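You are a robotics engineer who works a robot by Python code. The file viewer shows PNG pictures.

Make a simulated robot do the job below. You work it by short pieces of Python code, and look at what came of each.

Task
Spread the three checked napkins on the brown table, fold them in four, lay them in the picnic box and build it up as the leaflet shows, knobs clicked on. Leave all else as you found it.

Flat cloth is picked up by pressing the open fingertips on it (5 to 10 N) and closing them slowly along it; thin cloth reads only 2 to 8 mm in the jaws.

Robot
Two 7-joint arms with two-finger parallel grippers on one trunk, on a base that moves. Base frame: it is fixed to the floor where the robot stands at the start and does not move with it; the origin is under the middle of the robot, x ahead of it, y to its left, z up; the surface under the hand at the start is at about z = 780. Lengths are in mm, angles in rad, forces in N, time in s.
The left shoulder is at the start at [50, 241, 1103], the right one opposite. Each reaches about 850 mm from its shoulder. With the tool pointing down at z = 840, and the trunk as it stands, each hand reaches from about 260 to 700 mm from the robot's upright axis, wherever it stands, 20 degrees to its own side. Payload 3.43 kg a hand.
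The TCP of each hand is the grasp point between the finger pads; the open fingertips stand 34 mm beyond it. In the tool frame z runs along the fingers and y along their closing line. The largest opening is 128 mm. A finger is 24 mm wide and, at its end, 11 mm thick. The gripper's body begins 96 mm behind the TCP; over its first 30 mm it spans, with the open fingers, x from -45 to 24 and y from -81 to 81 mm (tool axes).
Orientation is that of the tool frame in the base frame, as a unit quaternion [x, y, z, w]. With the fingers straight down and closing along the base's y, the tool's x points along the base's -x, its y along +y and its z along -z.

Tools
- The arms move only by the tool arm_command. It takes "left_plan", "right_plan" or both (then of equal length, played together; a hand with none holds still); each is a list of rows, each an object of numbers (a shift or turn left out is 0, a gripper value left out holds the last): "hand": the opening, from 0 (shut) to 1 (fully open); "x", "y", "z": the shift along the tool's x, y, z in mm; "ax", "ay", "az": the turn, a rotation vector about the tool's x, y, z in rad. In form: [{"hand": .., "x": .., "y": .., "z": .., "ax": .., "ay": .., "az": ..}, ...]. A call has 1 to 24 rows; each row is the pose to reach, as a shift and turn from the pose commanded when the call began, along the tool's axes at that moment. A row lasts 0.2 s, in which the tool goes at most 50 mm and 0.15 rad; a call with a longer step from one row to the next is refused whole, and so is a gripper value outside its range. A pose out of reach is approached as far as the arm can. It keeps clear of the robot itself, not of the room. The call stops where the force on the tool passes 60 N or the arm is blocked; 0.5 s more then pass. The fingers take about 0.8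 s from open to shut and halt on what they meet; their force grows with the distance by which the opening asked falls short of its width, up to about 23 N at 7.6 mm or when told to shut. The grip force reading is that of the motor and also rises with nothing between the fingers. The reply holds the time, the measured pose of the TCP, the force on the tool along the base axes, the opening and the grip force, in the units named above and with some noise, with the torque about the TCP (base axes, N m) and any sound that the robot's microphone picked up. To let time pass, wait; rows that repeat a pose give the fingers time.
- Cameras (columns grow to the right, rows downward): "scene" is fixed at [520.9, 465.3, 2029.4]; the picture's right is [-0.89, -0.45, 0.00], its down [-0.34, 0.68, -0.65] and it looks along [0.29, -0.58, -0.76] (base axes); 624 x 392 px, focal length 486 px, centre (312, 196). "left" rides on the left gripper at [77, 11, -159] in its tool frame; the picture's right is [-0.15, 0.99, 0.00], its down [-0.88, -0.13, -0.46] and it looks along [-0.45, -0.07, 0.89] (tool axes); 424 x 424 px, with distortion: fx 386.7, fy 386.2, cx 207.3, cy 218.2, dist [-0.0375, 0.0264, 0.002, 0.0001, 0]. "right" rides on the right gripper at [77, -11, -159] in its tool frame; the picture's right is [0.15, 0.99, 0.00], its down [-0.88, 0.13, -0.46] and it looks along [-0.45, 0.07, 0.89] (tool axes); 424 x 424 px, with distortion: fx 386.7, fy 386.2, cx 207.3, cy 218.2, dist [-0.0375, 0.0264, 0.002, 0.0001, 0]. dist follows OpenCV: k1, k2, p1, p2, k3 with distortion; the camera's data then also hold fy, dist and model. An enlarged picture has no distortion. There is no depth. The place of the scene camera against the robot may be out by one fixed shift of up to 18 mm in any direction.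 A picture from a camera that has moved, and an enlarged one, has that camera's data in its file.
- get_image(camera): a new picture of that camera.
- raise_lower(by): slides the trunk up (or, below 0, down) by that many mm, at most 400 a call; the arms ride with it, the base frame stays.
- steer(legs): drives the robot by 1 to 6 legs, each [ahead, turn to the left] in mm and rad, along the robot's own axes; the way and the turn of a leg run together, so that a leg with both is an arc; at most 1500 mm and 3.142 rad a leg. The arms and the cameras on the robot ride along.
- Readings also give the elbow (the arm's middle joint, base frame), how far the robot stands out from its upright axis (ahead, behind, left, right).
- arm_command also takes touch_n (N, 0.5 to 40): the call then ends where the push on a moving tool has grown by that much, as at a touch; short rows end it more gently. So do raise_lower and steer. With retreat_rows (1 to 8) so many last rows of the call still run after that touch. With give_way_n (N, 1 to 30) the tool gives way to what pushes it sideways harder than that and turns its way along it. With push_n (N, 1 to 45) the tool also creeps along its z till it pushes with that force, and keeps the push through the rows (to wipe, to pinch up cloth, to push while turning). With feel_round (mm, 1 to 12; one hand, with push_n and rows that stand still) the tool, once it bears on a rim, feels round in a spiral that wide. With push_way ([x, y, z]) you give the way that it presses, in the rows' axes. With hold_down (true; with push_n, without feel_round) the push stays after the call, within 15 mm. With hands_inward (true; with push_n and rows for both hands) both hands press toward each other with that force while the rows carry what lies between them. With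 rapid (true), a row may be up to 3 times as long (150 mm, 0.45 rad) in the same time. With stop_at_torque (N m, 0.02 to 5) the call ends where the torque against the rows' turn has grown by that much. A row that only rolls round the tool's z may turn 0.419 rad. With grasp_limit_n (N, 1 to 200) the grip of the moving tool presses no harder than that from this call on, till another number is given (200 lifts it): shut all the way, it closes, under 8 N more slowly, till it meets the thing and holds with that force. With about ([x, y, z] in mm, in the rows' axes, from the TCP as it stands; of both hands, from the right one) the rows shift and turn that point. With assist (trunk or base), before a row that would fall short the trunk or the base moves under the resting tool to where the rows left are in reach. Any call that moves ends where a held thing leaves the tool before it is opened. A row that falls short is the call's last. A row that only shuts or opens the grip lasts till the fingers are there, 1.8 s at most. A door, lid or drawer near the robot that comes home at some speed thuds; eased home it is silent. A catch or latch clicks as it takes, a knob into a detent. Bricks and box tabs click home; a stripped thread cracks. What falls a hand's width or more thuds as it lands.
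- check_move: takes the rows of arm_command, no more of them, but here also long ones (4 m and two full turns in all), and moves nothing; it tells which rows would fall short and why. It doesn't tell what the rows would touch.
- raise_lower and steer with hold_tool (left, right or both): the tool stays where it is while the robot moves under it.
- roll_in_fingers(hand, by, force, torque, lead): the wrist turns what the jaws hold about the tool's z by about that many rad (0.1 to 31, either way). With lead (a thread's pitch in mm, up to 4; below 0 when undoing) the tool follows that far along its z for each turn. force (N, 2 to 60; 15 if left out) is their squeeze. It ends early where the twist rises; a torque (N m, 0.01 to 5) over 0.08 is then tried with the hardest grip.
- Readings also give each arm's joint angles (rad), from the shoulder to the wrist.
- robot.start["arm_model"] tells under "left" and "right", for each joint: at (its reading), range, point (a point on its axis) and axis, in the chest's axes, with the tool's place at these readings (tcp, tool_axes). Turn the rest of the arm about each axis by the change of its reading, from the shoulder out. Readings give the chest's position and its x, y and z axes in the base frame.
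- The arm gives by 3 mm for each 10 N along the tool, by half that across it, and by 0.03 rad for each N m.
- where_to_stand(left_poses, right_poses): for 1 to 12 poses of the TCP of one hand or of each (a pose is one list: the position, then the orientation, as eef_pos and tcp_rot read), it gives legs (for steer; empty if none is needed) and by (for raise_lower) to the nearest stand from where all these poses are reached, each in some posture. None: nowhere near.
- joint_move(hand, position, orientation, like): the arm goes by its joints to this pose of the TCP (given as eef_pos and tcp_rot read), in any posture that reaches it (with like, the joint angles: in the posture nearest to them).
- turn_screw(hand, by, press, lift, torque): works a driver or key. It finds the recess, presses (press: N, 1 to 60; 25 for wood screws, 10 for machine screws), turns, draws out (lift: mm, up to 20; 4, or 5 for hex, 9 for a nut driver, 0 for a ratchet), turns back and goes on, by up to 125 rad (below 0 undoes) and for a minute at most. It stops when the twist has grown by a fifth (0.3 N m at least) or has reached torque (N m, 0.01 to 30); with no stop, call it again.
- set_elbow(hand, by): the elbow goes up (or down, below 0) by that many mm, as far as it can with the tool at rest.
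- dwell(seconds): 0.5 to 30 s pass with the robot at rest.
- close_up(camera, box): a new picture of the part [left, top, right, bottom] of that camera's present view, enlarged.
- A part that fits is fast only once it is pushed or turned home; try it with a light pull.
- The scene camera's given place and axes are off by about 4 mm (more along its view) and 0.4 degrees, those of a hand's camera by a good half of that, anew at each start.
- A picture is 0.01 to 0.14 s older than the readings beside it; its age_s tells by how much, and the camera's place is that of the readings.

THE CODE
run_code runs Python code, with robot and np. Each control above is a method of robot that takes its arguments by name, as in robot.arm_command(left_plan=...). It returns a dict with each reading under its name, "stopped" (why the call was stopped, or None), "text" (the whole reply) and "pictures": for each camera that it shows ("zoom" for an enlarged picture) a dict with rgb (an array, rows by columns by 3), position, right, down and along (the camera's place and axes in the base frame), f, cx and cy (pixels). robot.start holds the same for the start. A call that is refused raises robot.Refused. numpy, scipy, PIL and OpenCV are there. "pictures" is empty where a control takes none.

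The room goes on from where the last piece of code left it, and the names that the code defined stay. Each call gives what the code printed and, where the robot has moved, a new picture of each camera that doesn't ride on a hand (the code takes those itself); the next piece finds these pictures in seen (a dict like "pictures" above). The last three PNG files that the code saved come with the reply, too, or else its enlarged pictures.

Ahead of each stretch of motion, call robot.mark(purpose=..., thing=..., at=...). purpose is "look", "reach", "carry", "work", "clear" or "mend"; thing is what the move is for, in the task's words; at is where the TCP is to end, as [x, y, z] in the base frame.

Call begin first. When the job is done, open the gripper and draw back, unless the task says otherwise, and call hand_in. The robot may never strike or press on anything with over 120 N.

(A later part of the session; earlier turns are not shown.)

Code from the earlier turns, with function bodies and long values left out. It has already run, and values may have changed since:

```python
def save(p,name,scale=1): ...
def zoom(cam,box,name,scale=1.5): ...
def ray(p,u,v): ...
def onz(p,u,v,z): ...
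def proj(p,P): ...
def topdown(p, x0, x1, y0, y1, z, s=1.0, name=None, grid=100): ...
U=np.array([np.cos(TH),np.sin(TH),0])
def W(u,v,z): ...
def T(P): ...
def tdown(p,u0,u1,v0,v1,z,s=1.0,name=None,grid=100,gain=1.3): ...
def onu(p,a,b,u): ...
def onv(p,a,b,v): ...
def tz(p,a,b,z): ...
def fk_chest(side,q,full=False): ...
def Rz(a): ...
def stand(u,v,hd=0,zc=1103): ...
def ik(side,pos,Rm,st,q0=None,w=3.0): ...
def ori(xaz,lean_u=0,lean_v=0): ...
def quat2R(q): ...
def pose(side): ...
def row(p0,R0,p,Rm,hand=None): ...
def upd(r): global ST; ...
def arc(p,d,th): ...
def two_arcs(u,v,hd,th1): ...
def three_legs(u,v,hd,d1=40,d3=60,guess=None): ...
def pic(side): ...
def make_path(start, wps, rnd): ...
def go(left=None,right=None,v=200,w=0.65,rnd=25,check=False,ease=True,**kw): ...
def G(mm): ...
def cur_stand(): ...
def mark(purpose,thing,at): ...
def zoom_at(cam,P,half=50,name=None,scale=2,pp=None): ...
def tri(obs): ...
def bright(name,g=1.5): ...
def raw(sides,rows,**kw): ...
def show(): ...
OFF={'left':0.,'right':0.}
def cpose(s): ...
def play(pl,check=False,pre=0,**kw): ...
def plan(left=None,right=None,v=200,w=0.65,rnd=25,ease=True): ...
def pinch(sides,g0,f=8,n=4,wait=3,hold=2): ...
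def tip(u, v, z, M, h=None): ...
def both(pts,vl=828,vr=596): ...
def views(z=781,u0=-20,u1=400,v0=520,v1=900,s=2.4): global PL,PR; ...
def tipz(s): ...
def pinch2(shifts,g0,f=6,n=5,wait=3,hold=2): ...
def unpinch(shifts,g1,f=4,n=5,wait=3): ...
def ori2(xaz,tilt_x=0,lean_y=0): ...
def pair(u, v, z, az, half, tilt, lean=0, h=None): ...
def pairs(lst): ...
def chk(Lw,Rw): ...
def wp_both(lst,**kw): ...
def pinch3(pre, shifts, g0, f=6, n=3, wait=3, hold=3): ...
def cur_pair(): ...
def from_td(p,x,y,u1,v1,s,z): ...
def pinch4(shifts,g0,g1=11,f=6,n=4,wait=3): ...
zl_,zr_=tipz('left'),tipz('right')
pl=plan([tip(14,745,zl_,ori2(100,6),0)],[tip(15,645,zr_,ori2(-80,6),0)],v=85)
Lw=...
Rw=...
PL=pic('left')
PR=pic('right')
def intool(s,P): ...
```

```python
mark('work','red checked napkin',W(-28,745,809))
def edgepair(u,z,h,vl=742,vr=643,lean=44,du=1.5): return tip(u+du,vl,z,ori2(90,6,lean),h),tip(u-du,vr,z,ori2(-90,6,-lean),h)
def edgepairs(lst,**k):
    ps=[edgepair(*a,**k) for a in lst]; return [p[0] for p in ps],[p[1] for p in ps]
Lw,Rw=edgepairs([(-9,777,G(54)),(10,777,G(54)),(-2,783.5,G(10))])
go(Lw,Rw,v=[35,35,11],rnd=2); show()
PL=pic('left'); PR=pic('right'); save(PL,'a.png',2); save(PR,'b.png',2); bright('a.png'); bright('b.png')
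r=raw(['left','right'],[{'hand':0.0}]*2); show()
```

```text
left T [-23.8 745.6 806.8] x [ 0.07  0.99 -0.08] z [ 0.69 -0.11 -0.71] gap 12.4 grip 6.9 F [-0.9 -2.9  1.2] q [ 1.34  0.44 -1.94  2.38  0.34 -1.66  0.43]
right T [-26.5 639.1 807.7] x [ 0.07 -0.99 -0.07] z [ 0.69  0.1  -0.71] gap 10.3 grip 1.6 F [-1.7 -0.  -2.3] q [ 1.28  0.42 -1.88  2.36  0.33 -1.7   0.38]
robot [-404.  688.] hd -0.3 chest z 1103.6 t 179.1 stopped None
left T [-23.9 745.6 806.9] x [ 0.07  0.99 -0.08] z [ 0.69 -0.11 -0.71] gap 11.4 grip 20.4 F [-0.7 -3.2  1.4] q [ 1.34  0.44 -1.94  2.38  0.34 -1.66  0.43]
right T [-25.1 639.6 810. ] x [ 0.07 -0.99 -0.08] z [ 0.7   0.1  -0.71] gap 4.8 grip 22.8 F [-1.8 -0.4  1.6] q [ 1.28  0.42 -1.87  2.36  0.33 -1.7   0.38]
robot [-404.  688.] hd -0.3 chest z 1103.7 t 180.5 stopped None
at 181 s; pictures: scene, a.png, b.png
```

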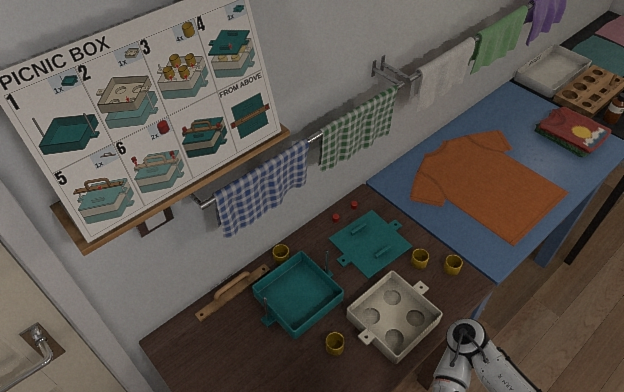

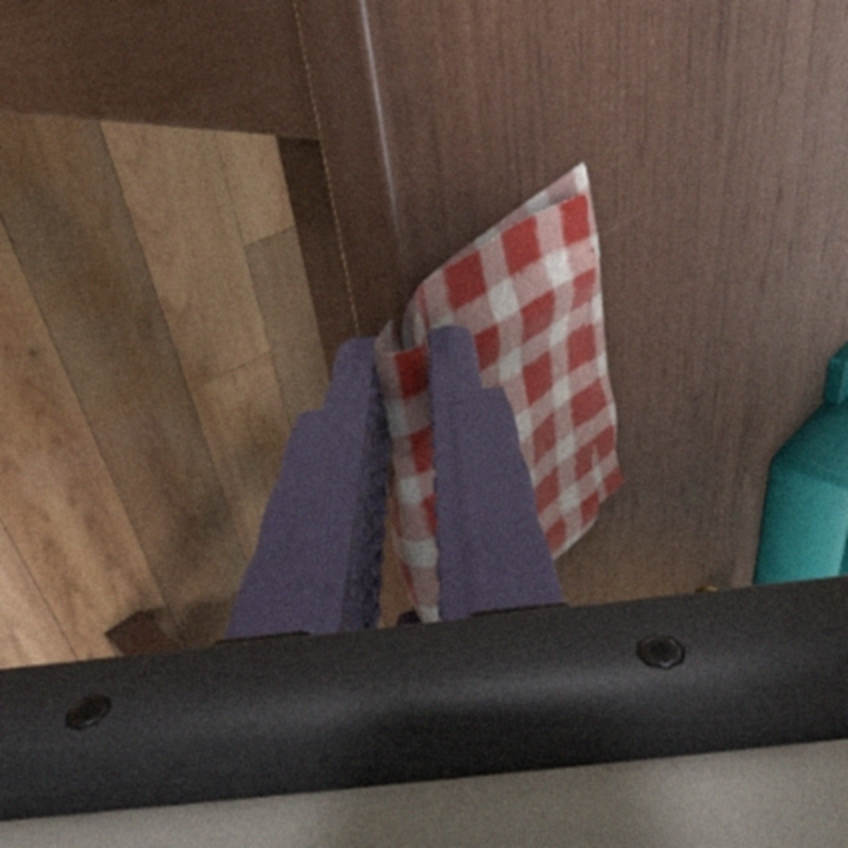

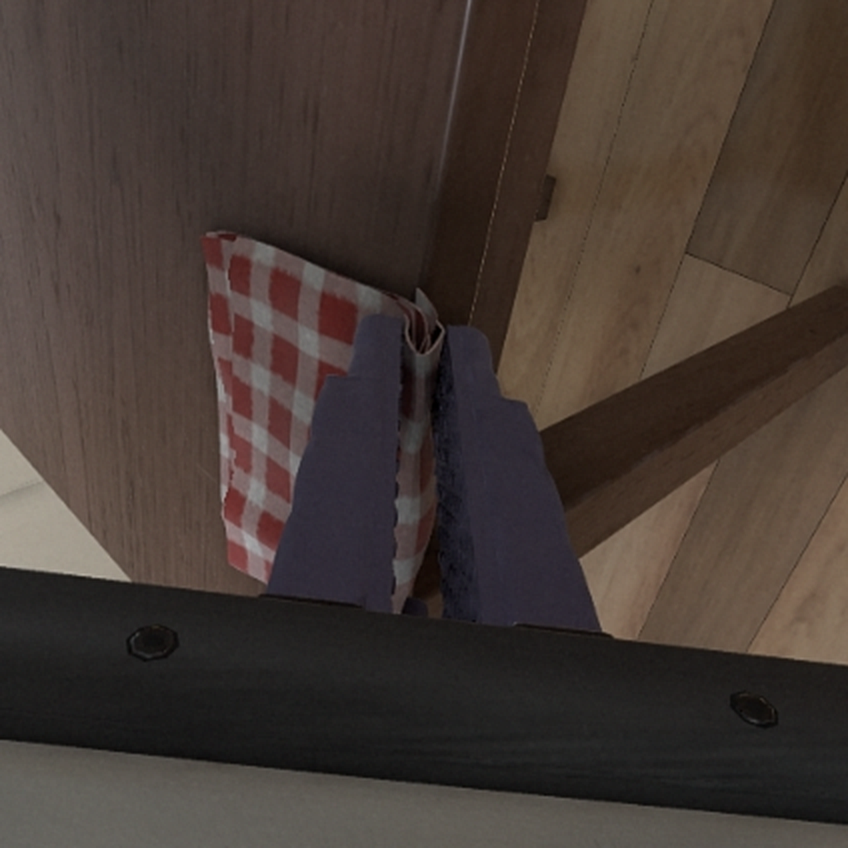

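```python
c,az,half=cur_pair(); print(c,az,half)
mark('carry','red checked napkin',W(80,745,965))
wp_both([(c[0]+2,c[1],c[2]+20,az,half,6,42,0),(60,c[1],880,90,half,6,30,0),(110,c[1],935,90,half,6,22,0)],v=[50,130,130],rnd=10); show()
PL=pic('left'); PR=pic('right')
z=zoom('right',[145,55,305,215],'a.png',2.2); bright('a.png',1.6)
z=zoom('left',[110,55,270,215],'b.png',2.2); bright('b.png')
```

```text
[ -0.83 692.51 784.29] 89.3619279871269 49.381819362811605
left T [ 96.9 744.7 966.9] x [ 0.05  0.99 -0.1 ] z [ 0.38 -0.11 -0.92] gap 11.3 grip 19.8 F [-1.7 -1.8  0.7] q [ 1.69  0.49 -1.45  1.83  1.36 -1.52 -0.26]
right T [ 97.9 640.4 963.7] x [ 0.05 -0.99 -0.09] z [ 0.37  0.1  -0.92] gap 4.4 grip 23.1 F [-0.6 -0.3 -1.3] q [ 1.62  0.44 -1.38  1.79  1.32 -1.58 -0.27]
robot [-404.  688.] hd -0.3 chest z 1102.7 t 183.1 stopped None
at 184 s; pictures: scene, a.png, b.png
```

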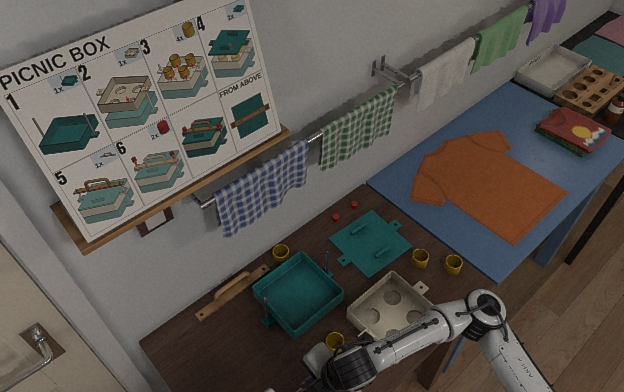

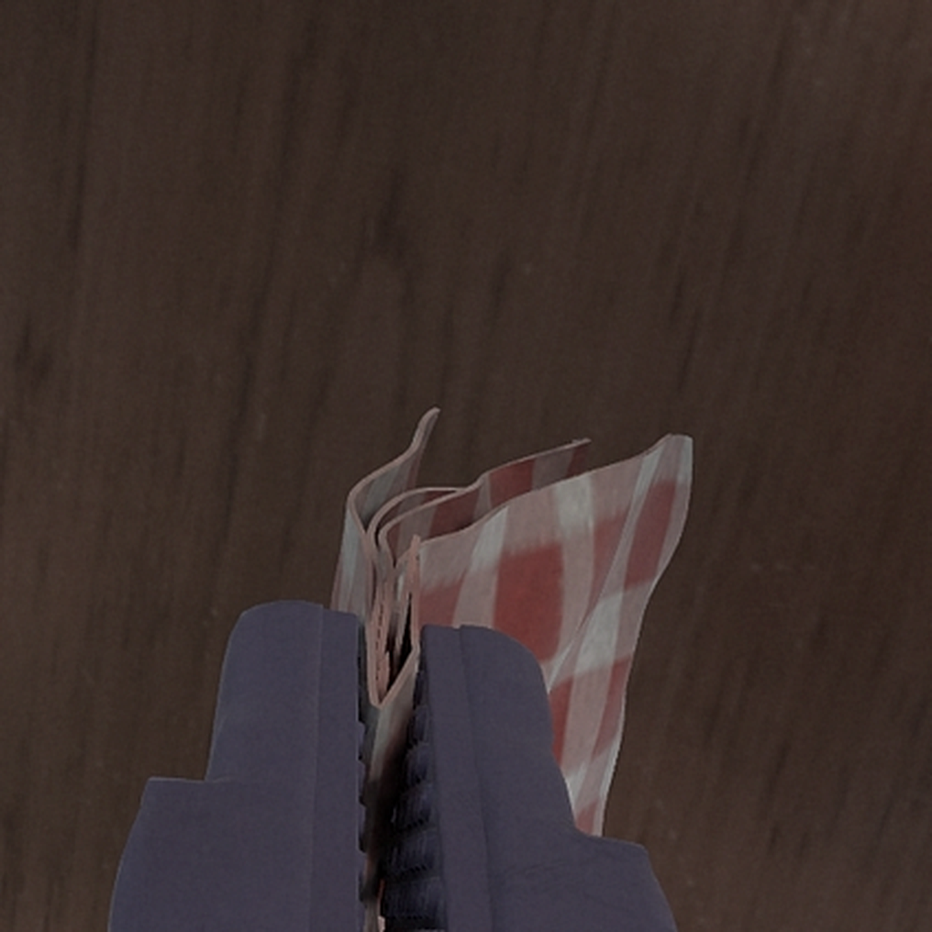

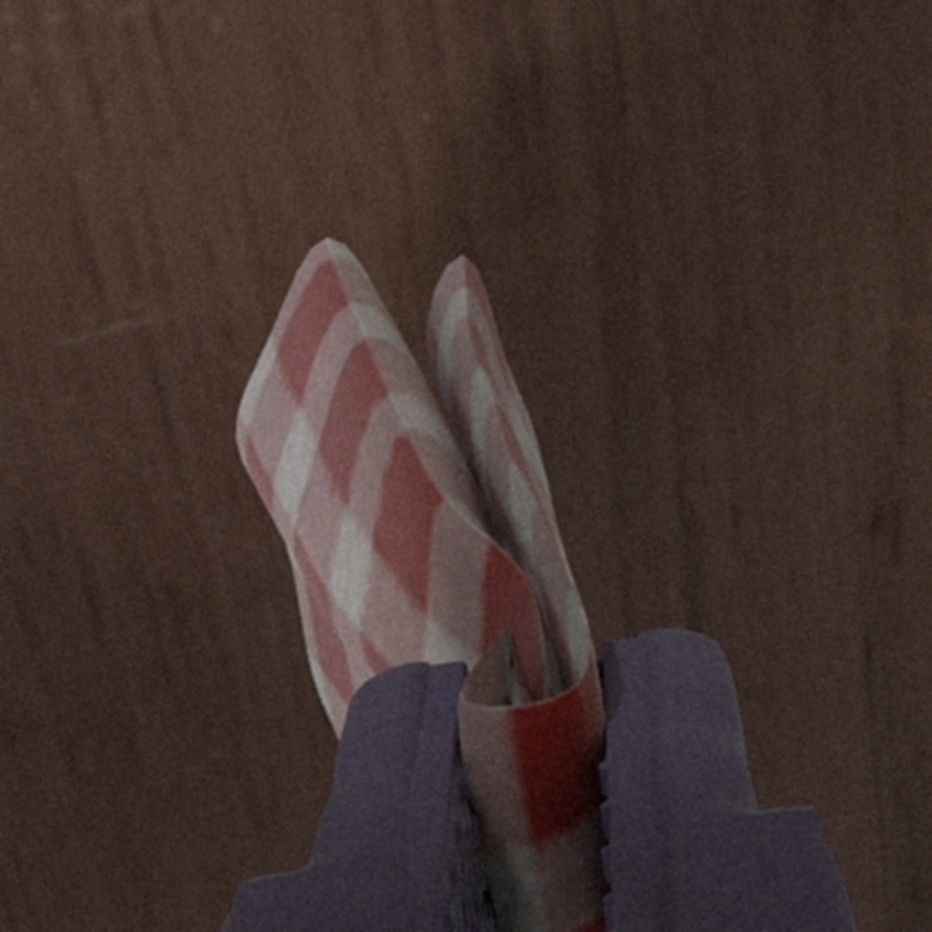

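```python
def ikchk(lst,st):
    for nm,side,(P,M,h) in lst:
        q,e,pts=ik(side,P,M,st,q0=None); print('  ',nm,round(e,1),q,'elbow',pts[3].round(),'wrist',pts[5].round())
for su,sv,hd in ((-235,500,-4),):
    st=stand(su,sv,hd); print('stand',su,sv,hd)
    a=pair(432,457,888,90,50,6,25); b=pair(324,457,788,90,50,6,-3)
    ikchk([('in L','left',a[0]),('in R','right',a[1]),('dn L','left',b[0]),('dn R','right',b[1]),('blue L','left',tip(450,580,1125,ori(90,125))),('blue R','right',tip(450,355,1120,ori(-90,125)))],st)
c,az,half=cur_pair()
mark('carry','red checked napkin',W(280,510,990))
wp_both([(100,c[1]-3,960,90,half,6,22,0)],v=80)
legs=three_legs(-235,495,-4,d1=20,d3=30); print(legs)
r=upd(robot.steer(legs=legs)); show(); print(cur_pair())
PL=pic('left'); PR=pic('right'); save(PL,'L.png',2); save(PR,'R.png',2); bright('L.png'); bright('R.png')
```

```text
stand -235 500 -4
   in L 0.0 [ 1.66  0.26 -1.63  1.19  1.34 -1.25 -0.55] elbow [ 139.  776. 1129.] wrist [ 318.  535. 1131.]
   in R 0.0 [ 1.64  0.26 -1.6   1.14  1.39 -1.22 -0.74] elbow [  97.  175. 1124.] wrist [ 318.  379. 1131.]
   dn L 0.0 [ 1.48  0.21 -1.56  1.06  1.6  -1.46 -0.66] elbow [ 140.  761. 1074.] wrist [ 338.  535. 1056.]
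   dn R 0.0 [ 1.48  0.19 -1.56  0.99  1.61 -1.48 -0.85] elbow [ 101.  194. 1074.] wrist [ 338.  379. 1056.]
   blue L 0.0 [ 1.82  0.28 -2.37  1.63 -0.41 -1.74  0.77] elbow [ 132.  788. 1164.] wrist [229. 580. 970.]
   blue R 0.0 [ 1.79  0.27 -2.35  1.55 -0.51 -1.61  0.86] elbow [  91.  166. 1154.] wrist [229. 355. 965.]
[[20.0, -0.9269515345144235], [211.74902956728207, 0.0], [30.0, 0.862619221515841]]
left T [264.6 528.2 990.9] x [ 0.08  0.99 -0.1 ] z [ 0.36 -0.12 -0.93] gap 11.3 grip 19.3 F [-1.5 -2.   0.5] q [ 1.73  0.47 -1.41  1.82  1.42 -1.58 -0.24]
right T [259.8 423.4 991.1] x [-0.01 -1.   -0.1 ] z [ 0.38  0.09 -0.92] gap 4.4 grip 22.8 F [-1.5  0.5 -2. ] q [ 1.66  0.44 -1.34  1.82  1.37 -1.63 -0.25]
robot [-232.  496.] hd -2.8 chest z 1102.7 t 191.4 stopped None
(array([274.71, 475.25, 959.58]), np.float64(87.49229744542575), np.float64(48.97021997150078))
at 192 s; pictures: scene, L.png, R.png
```

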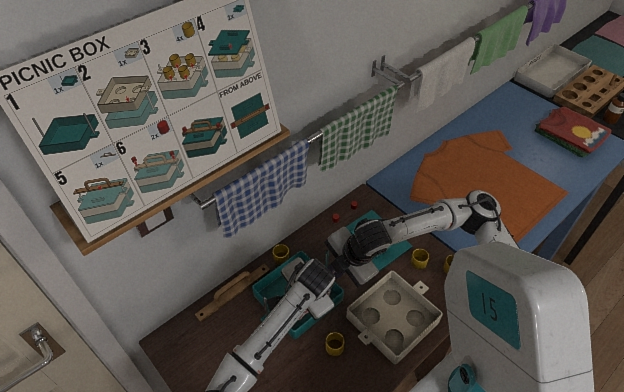

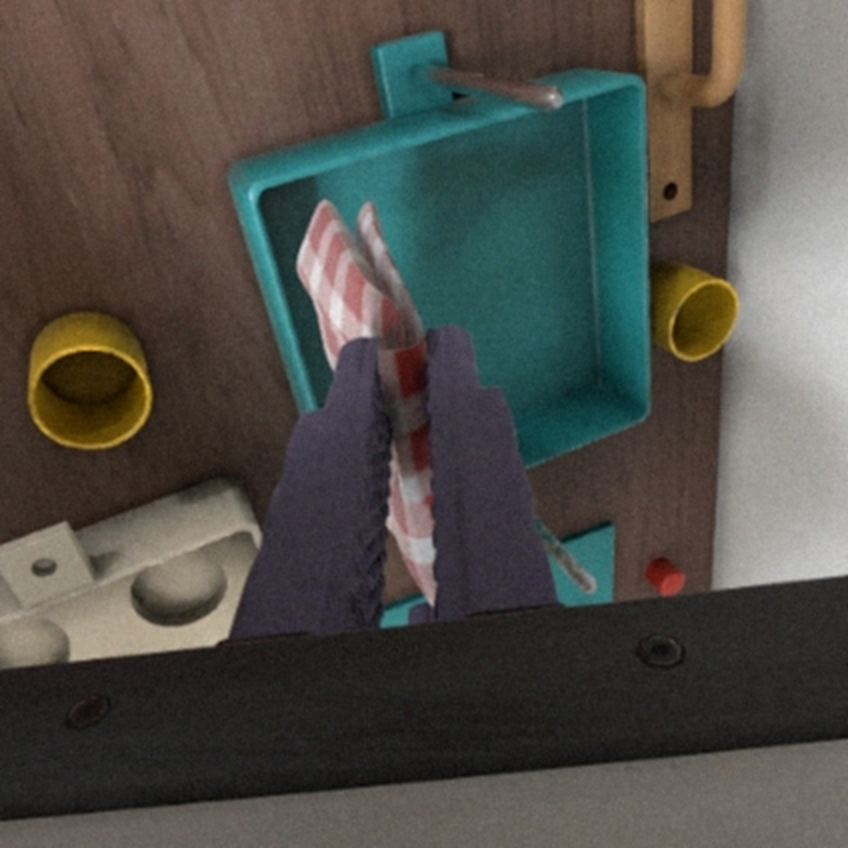

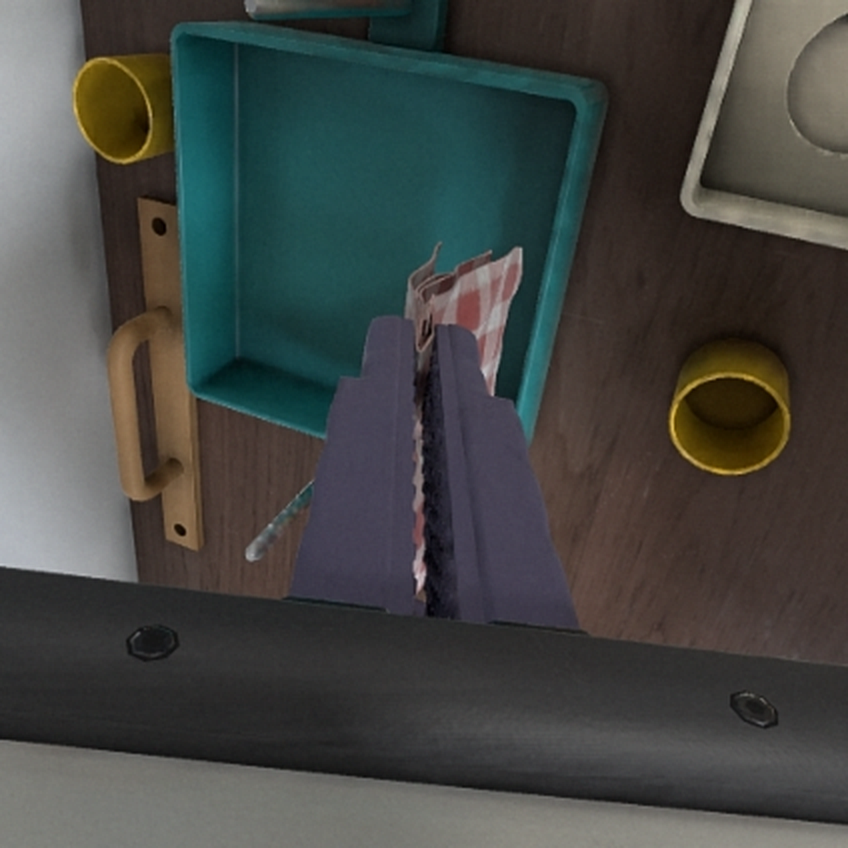

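```python
def t2(a,b,A=None,B=None,k=2): return tri([(A or PL,a[0]/k,a[1]/k),(B or PR,b[0]/k,b[1]/k)])
print('rod L top',t2((555,97),(251,556)))
print('rod R top',t2((592,587),(250,8)))
print('far L corner',t2((641,82),(193,393)))
print('far R corner',t2((645,415),(177,27)))
print('cup front rim',t2((89,397),(730,422)))
print('cup back rim',t2((703,319),(112,110)))
print('handle hole R',t2((670,190),(159,226)))
print('floor far R',t2((600,388),(237,44)),'floor far L',t2((584,97),(237,360)))
for z in (822,826): print(z,'near L inner',tz(PL,258/2,190/2,z),'near R inner',tz(PR,578/2,103/2,z))
PL_box,PR_box=PL,PR
```

```text
rod L top (array([356.95, 569.36, 908.27]), [0.6, 0.6])
rod R top (array([356.1 , 350.84, 907.96]), [0.5, 0.5])
far L corner (array([443.66, 547.7 , 832.21]), [0.2, 0.2])
far R corner (array([445.55, 368.43, 827.25]), [0.4, 0.4])
cup front rim (array([178.56, 485.64, 820.01]), [0.1, 0.1])
cup back rim (array([491.52, 410.26, 819.81]), [0.8, 0.8])
handle hole R (array([494.63, 476.26, 787.39]), [0.8, 0.8])
floor far R (array([436.3 , 375.24, 796.15]), [0.1, 0.1]) floor far L (array([436.74, 539.8 , 798.5 ]), [0.6, 0.6])
822 near L inner [270.4  546.61 822.  ] near R inner [268.55 373.05 822.  ]
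826 near L inner [269.81 547.58 826.  ] near R inner [267.8  372.54 826.  ]
at 192 s; pictures: none, as the robot has not moved
```

```python
c,az,half=cur_pair()
mark('carry','red checked napkin',W(318,510,838))
lst=[(335,458,945,90,half,6,22,0),(405,458,910,90,half,6,24,0),(426,458,892,90,half,6,24,0),(392,458,864,90,half,6,22,0),(335,458,815,90,half,6,8,0),(320,458,805,90,half,6,0,0)]
print(chk(*pairs(lst)))
wp_both(lst,v=[110,100,70,110,110,60],rnd=8); show()
PL=pic('left'); PR=pic('right'); save(PL,'L.png',2); save(PR,'R.png',2); bright('L.png'); bright('R.png')
```

```text
every row is in reach
left T [320.4 510.6 839. ] x [-0.    0.99 -0.11] z [ 0.   -0.11 -0.99] gap 6.6 grip 8.7 F [-0.4 -2.  -0.4] q [ 1.46  0.24 -1.48  1.18  1.5  -1.5  -0.59]
right T [319.4 405.6 839. ] x [ 0.   -0.99 -0.11] z [ 0.    0.11 -0.99] gap 4.3 grip 23.2 F [ 0.2 -0.3  0.3] q [ 1.43  0.29 -1.43  1.19  1.48 -1.54 -0.73]
robot [-232.  496.] hd -2.7 chest z 1102.8 t 196.1 stopped None
at 196 s; pictures: scene, L.png, R.png
```

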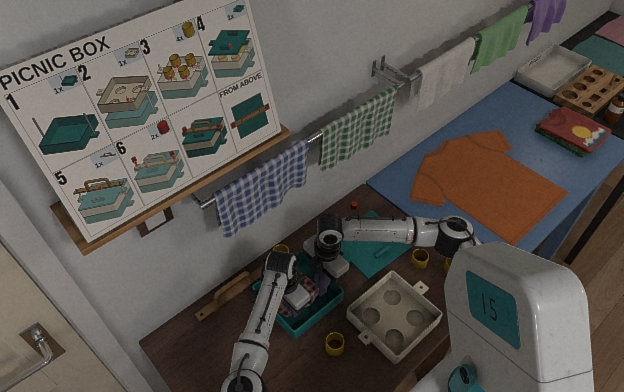

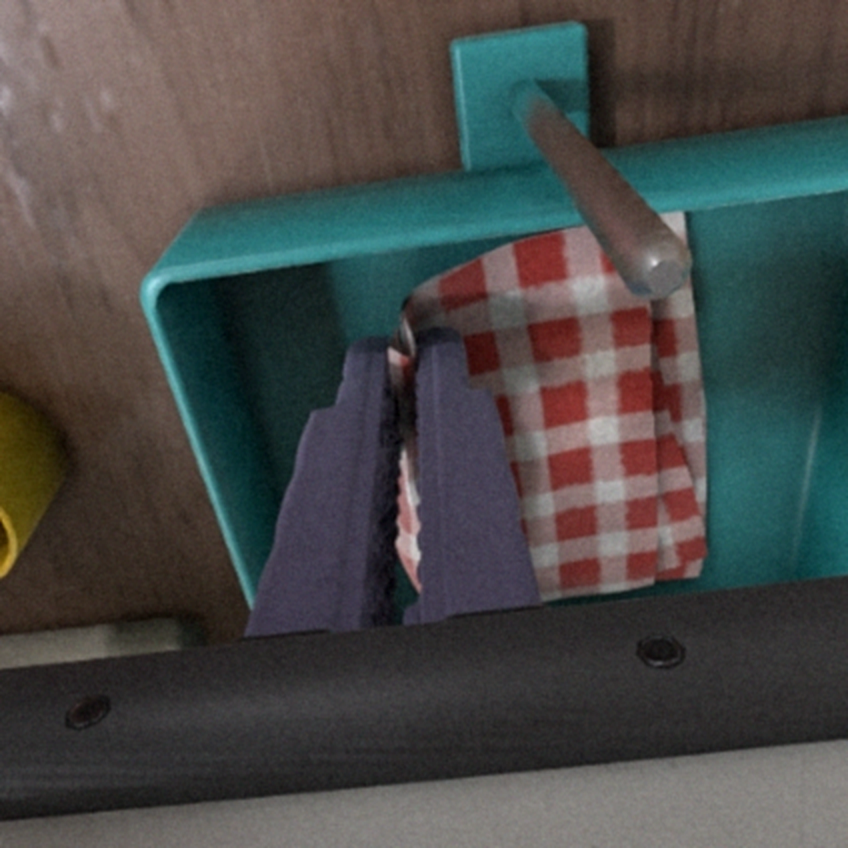

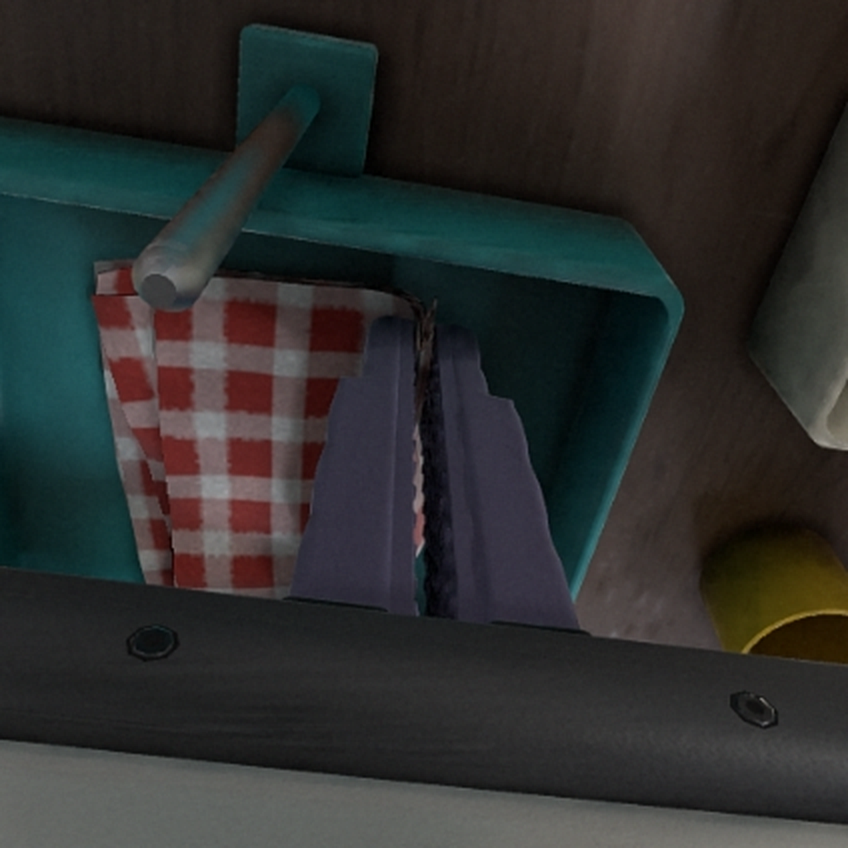

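```python
mark('carry','red checked napkin',W(327,510,822))
wp_both([(323,458,799,90,half,6,0,0)],v=30)
args={}
for s in('left','right'):
    p0,R0=pose(s); d=R0.T@U
    args[s+'_plan']=[dict(x=float(d[0]*k),y=float(d[1]*k),z=float(d[2]*k)) for k in (1,2,3,4,5,5,5)]
r=upd(robot.arm_command(**args,push_n=4.5)); show()
PL=pic('left'); PR=pic('right'); save(PL,'L.png',2); save(PR,'R.png',2); bright('L.png'); bright('R.png')
```

```text
left T [326.7 509.7 826.7] x [-0.    0.99 -0.11] z [ 0.   -0.11 -0.99] gap 6.8 grip 9.6 F [-1.2 -2.9  4.1] q [ 1.44  0.22 -1.48  1.13  1.49 -1.48 -0.62]
right T [327.3 405.8 827.8] x [ 0.   -0.99 -0.11] z [-0.    0.11 -0.99] gap 4.4 grip 22.6 F [-2.8 -1.1  4.2] q [ 1.41  0.26 -1.43  1.12  1.47 -1.52 -0.77]
robot [-232.  496.] hd -2.8 chest z 1102.9 t 198.6 stopped None
at 199 s; pictures: scene, L.png, R.png
```

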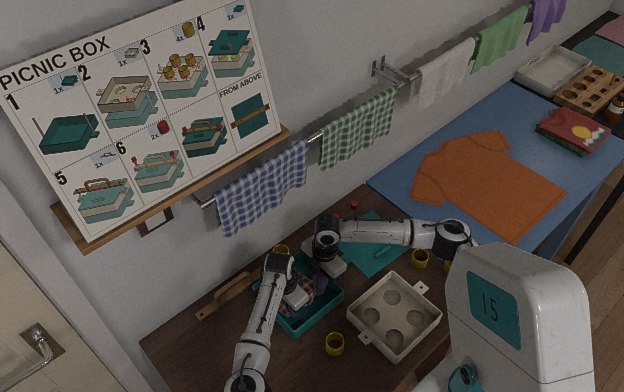

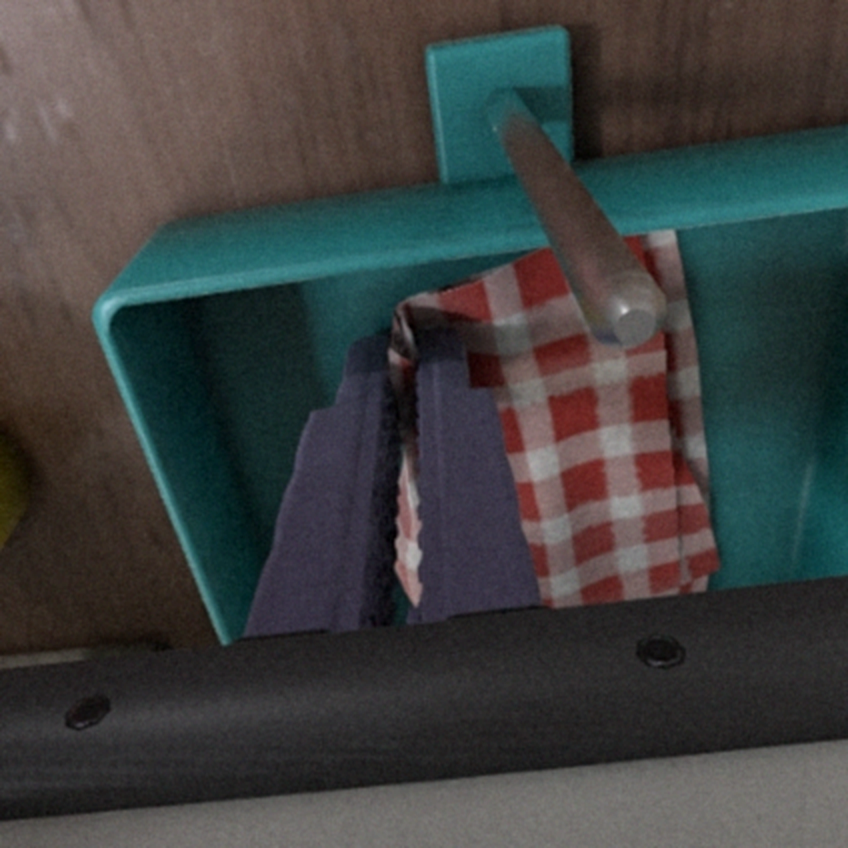

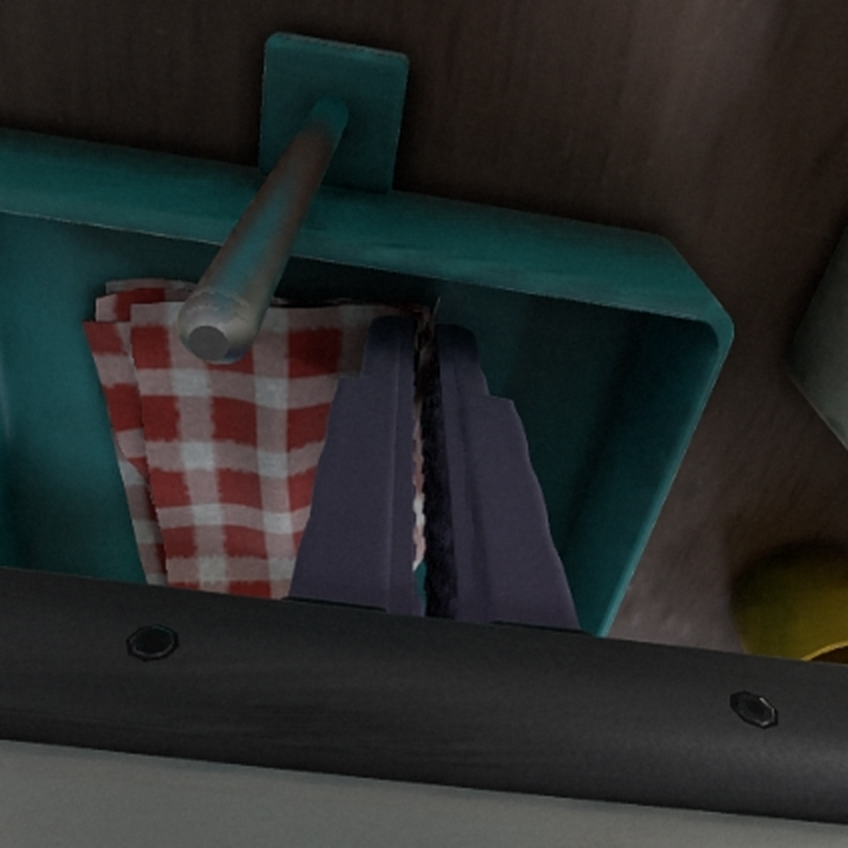

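```python
r=unpinch({'left':2*U,'right':2*U},50,f=4,wait=0,n=6); show()
c,az,half=cur_pair()
mark('clear','red checked napkin',W(330,530,950))
wp_both([(c[0],458,845,90,51,6,0,G(50)),(335,458,915,90,62,6,8,G(110))],v=[80,120],rnd=8); show()
views(u0=240,u1=480,v0=340,v1=580,s=3.5,z=790)
zr=zoom_at('right',W(345,450,790),100,'c.png',2.4,pp=PR); bright('c.png',1.8)
```

```text
left T [329.6 509.3 823.8] x [-0.   1.  -0.1] z [-0.  -0.1 -1. ] gap 50.2 grip 0.0 F [-1.  -0.8  4.4] q [ 1.43  0.21 -1.48  1.11  1.48 -1.49 -0.63]
right T [329.6 406.  823.9] x [-0.   -0.99 -0.11] z [ 0.    0.11 -0.99] gap 49.9 grip 0.1 F [-0.9 -0.5  3.2] q [ 1.41  0.26 -1.43  1.12  1.46 -1.51 -0.77]
robot [-232.  496.] hd -2.7 chest z 1102.8 t 206.2 stopped None
left T [329.7 524.4 946.8] x [ 0.01  0.99 -0.11] z [ 0.14 -0.11 -0.98] gap 110.0 grip 0.0 F [-0.6 -2.8  0.2] q [ 1.6   0.31 -1.38  1.32  1.48 -1.61 -0.53]
right T [331.3 393.1 949. ] x [ 0.01 -1.   -0.1 ] z [ 0.13  0.1  -0.99] gap 109.4 grip 0.1 F [-0.9 -1.5 -0.4] q [ 1.58  0.34 -1.34  1.3   1.47 -1.64 -0.68]
robot [-232.  496.] hd -2.7 chest z 1106.5 t 208.9 stopped None
at 209 s; pictures: scene, a.png, b.png, c.png
```

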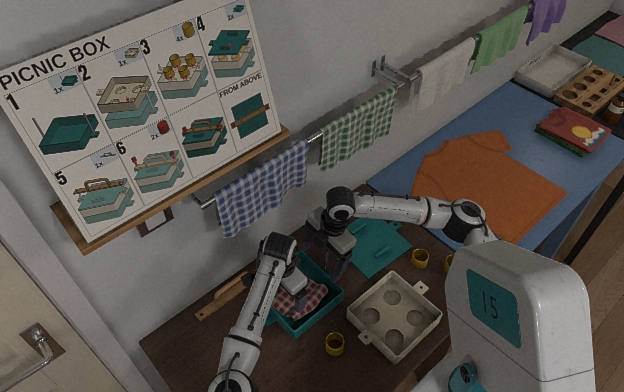

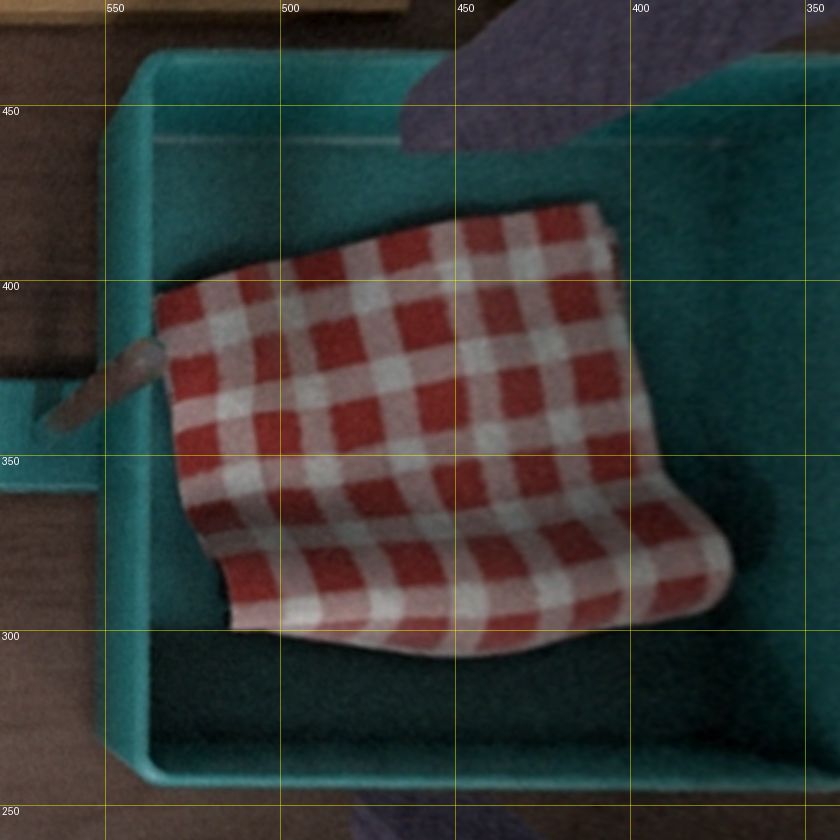

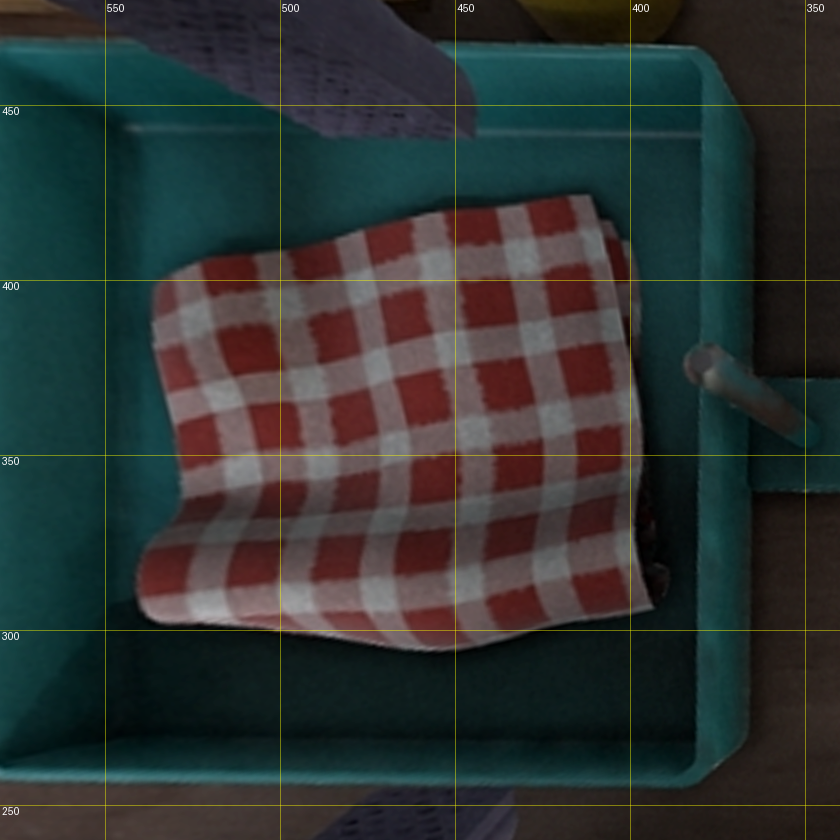

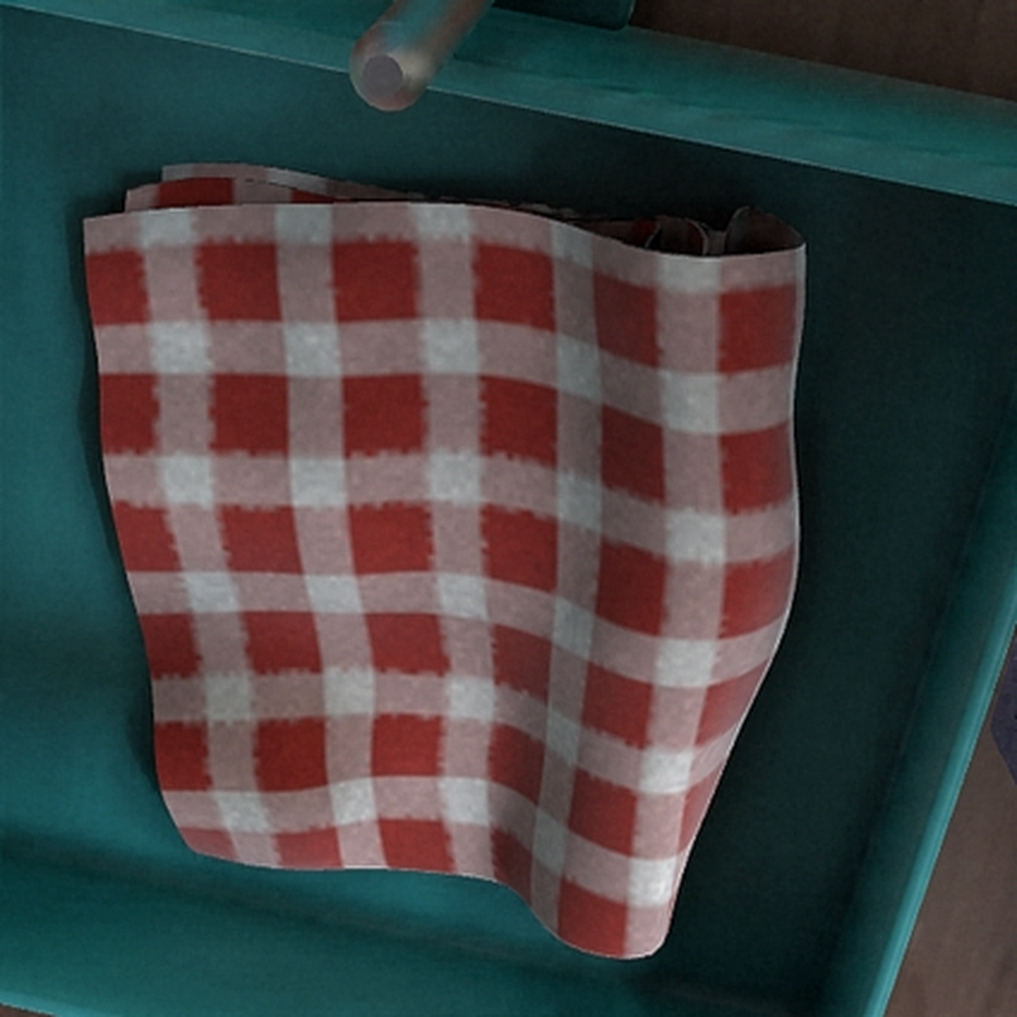

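```python
for nm,a,b in [('hump L',(300,610),(210,603)),('hump mid',(470,600),(378,593)),('hump R',(640,566),(550,562))]:
    print(nm,tri([from_td(PL,*a,480,580,3.5,790),from_td(PR,*b,480,580,3.5,790)]))
mark('work','red checked napkin',W(316,512,828))
Lw=[tip(320,509,850,ori2(90,6,0),0),tip(316,507,803,ori2(90,6,0),0)]; Rw=[tip(326,409,850,ori2(-90,6,0),0),tip(322,411,803,ori2(-90,6,0),0)]
go(Lw,Rw,v=[110,50],rnd=8)
args={}
for s in('left','right'):
    p0,R0=pose(s); d=R0.T@(-U)
    args[s+'_plan']=[dict(x=float(d[0]*k),y=float(d[1]*k),z=float(d[2]*k)) for k in (1,2,3,4,5,6,6,6)]
r=upd(robot.arm_command(**args,push_n=9)); show()
OFF['left']=OFF['right']=3.5
mark('clear','red checked napkin',W(330,530,950))
wp_both([(313,459,845,90,51,6,0,0),(335,458,915,90,66,6,8,G(110))],v=[80,120],rnd=8)
views(u0=240,u1=480,v0=340,v1=580,s=3.5,z=790)
zr=zoom_at('right',W(345,450,790),100,'c.png',2.4,pp=PR); bright('c.png',1.8)
```

```text
hump L (array([307.75, 503.64, 813.2 ]), [1.0, 1.0])
hump mid (array([310.41, 458.99, 813.64]), [1.0, 1.0])
hump R (array([318.98, 413.78, 813.13]), [0.6, 0.6])
left T [310.5 508.8 824.2] x [-0.    0.99 -0.11] z [-0.   -0.11 -0.99] gap 0.0 grip 17.3 F [ 1.9 -1.   8.2] q [ 1.42  0.25 -1.46  1.22  1.46 -1.49 -0.56]
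right T [316.  408.3 826.4] x [ 0.   -0.99 -0.11] z [ 0.01  0.11 -0.99] gap 0.0 grip 18.8 F [ 0.1 -2.7  7.4] q [ 1.4   0.29 -1.42  1.21  1.44 -1.52 -0.72]
robot [-232.  496.] hd -2.7 chest z 1103.1 t 213.2 stopped None
at 215 s; pictures: scene, a.png, b.png, c.png
```

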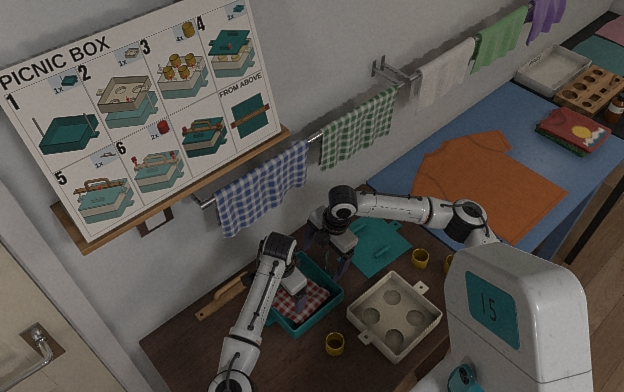

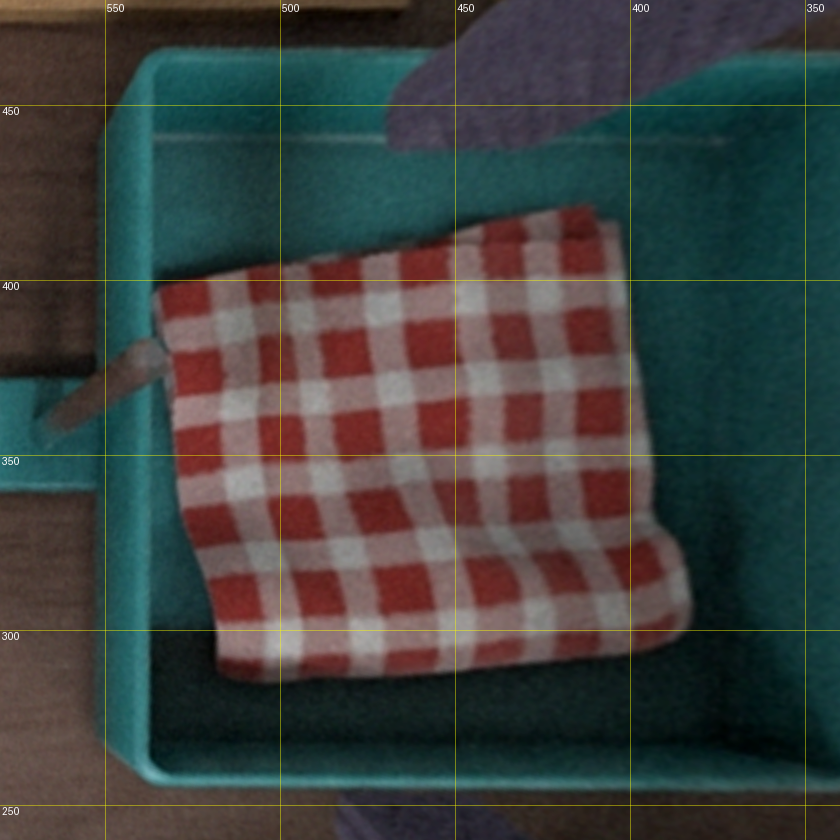

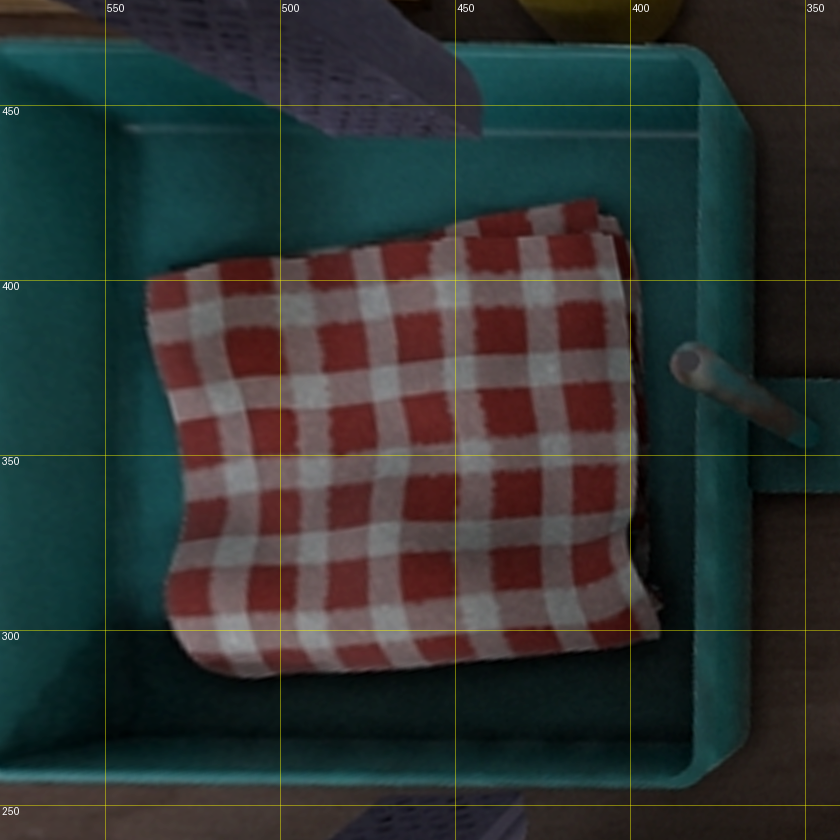

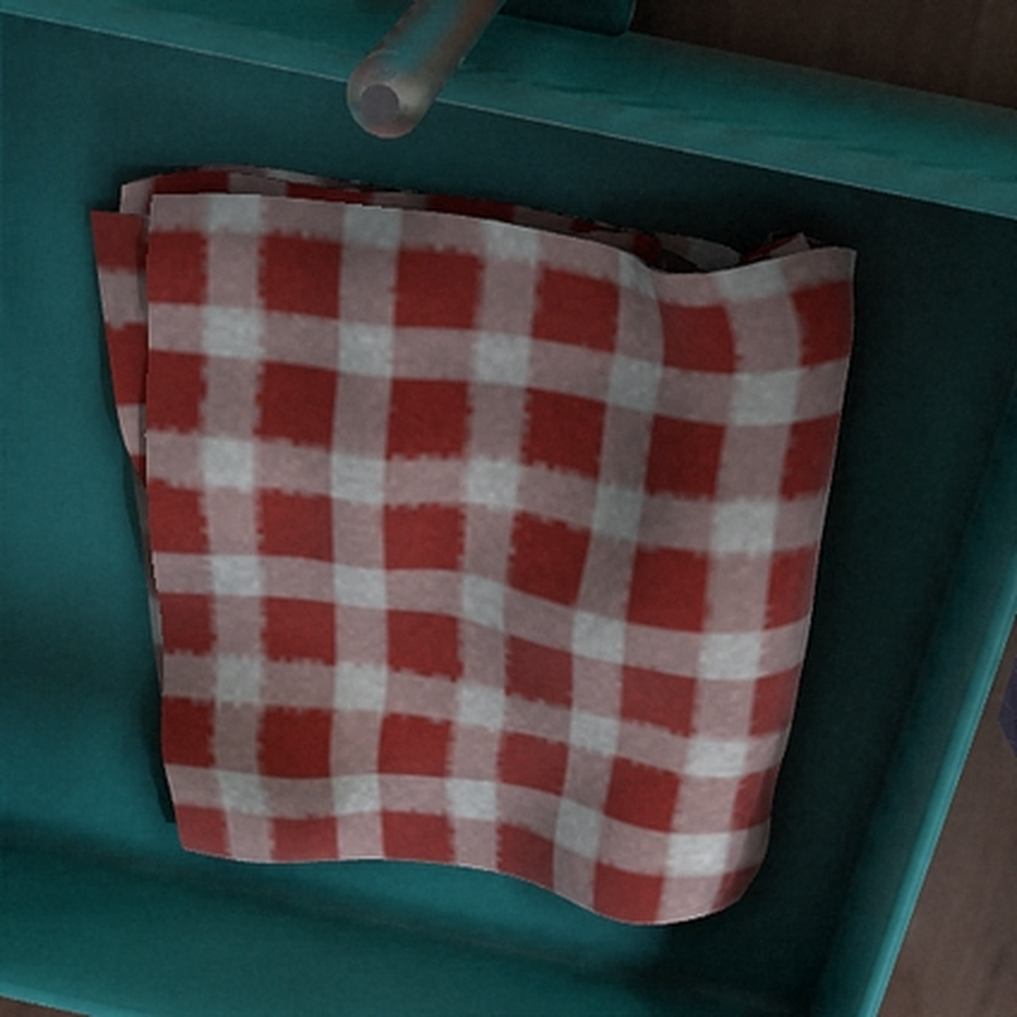

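```python
ZB=zoom('scene',[205,130,325,250],'c.png',2)
mark('reach','blue checked napkin',W(356,580,1050))
Lw=[tip(345,555,965,ori(90,45),G(80)),tip(365,578,1025,ori(90,90),G(50)),tip(385,582,1068,ori(90,120),G(36))]
Rw=[tip(345,365,965,ori(-90,45),G(80)),tip(365,352,1025,ori(-90,90),G(50)),tip(385,352,1062,ori(-90,120),G(36))]
print(chk(Lw,Rw))
go(Lw,Rw,v=150,rnd=15); show()
PL=pic('left'); PR=pic('right'); save(PL,'L.png',2); save(PR,'R.png',2); bright('L.png',1.2); bright('R.png',1.2)
```

```text
every row is in reach
left T [ 355.5  582.3 1050.4] x [ 0.01  1.   -0.  ] z [ 0.87 -0.    0.5 ] gap 37.3 grip 0.0 F [-7.  -2.1  1.4] q [ 1.49  0.48 -2.05  1.88 -0.74 -1.75  0.43]
right T [ 356.2  351.8 1044.2] x [ 0. -1.  0.] z [0.87 0.   0.5 ] gap 37.4 grip 0.1 F [-3.7  0.1 -2.1] q [ 1.31  0.59 -1.84  1.85 -0.92 -1.51  0.42]
robot [-232.  496.] hd -2.7 chest z 1102.8 t 219.1 stopped None
at 219 s; pictures: scene, c.png, L.png, R.png
```

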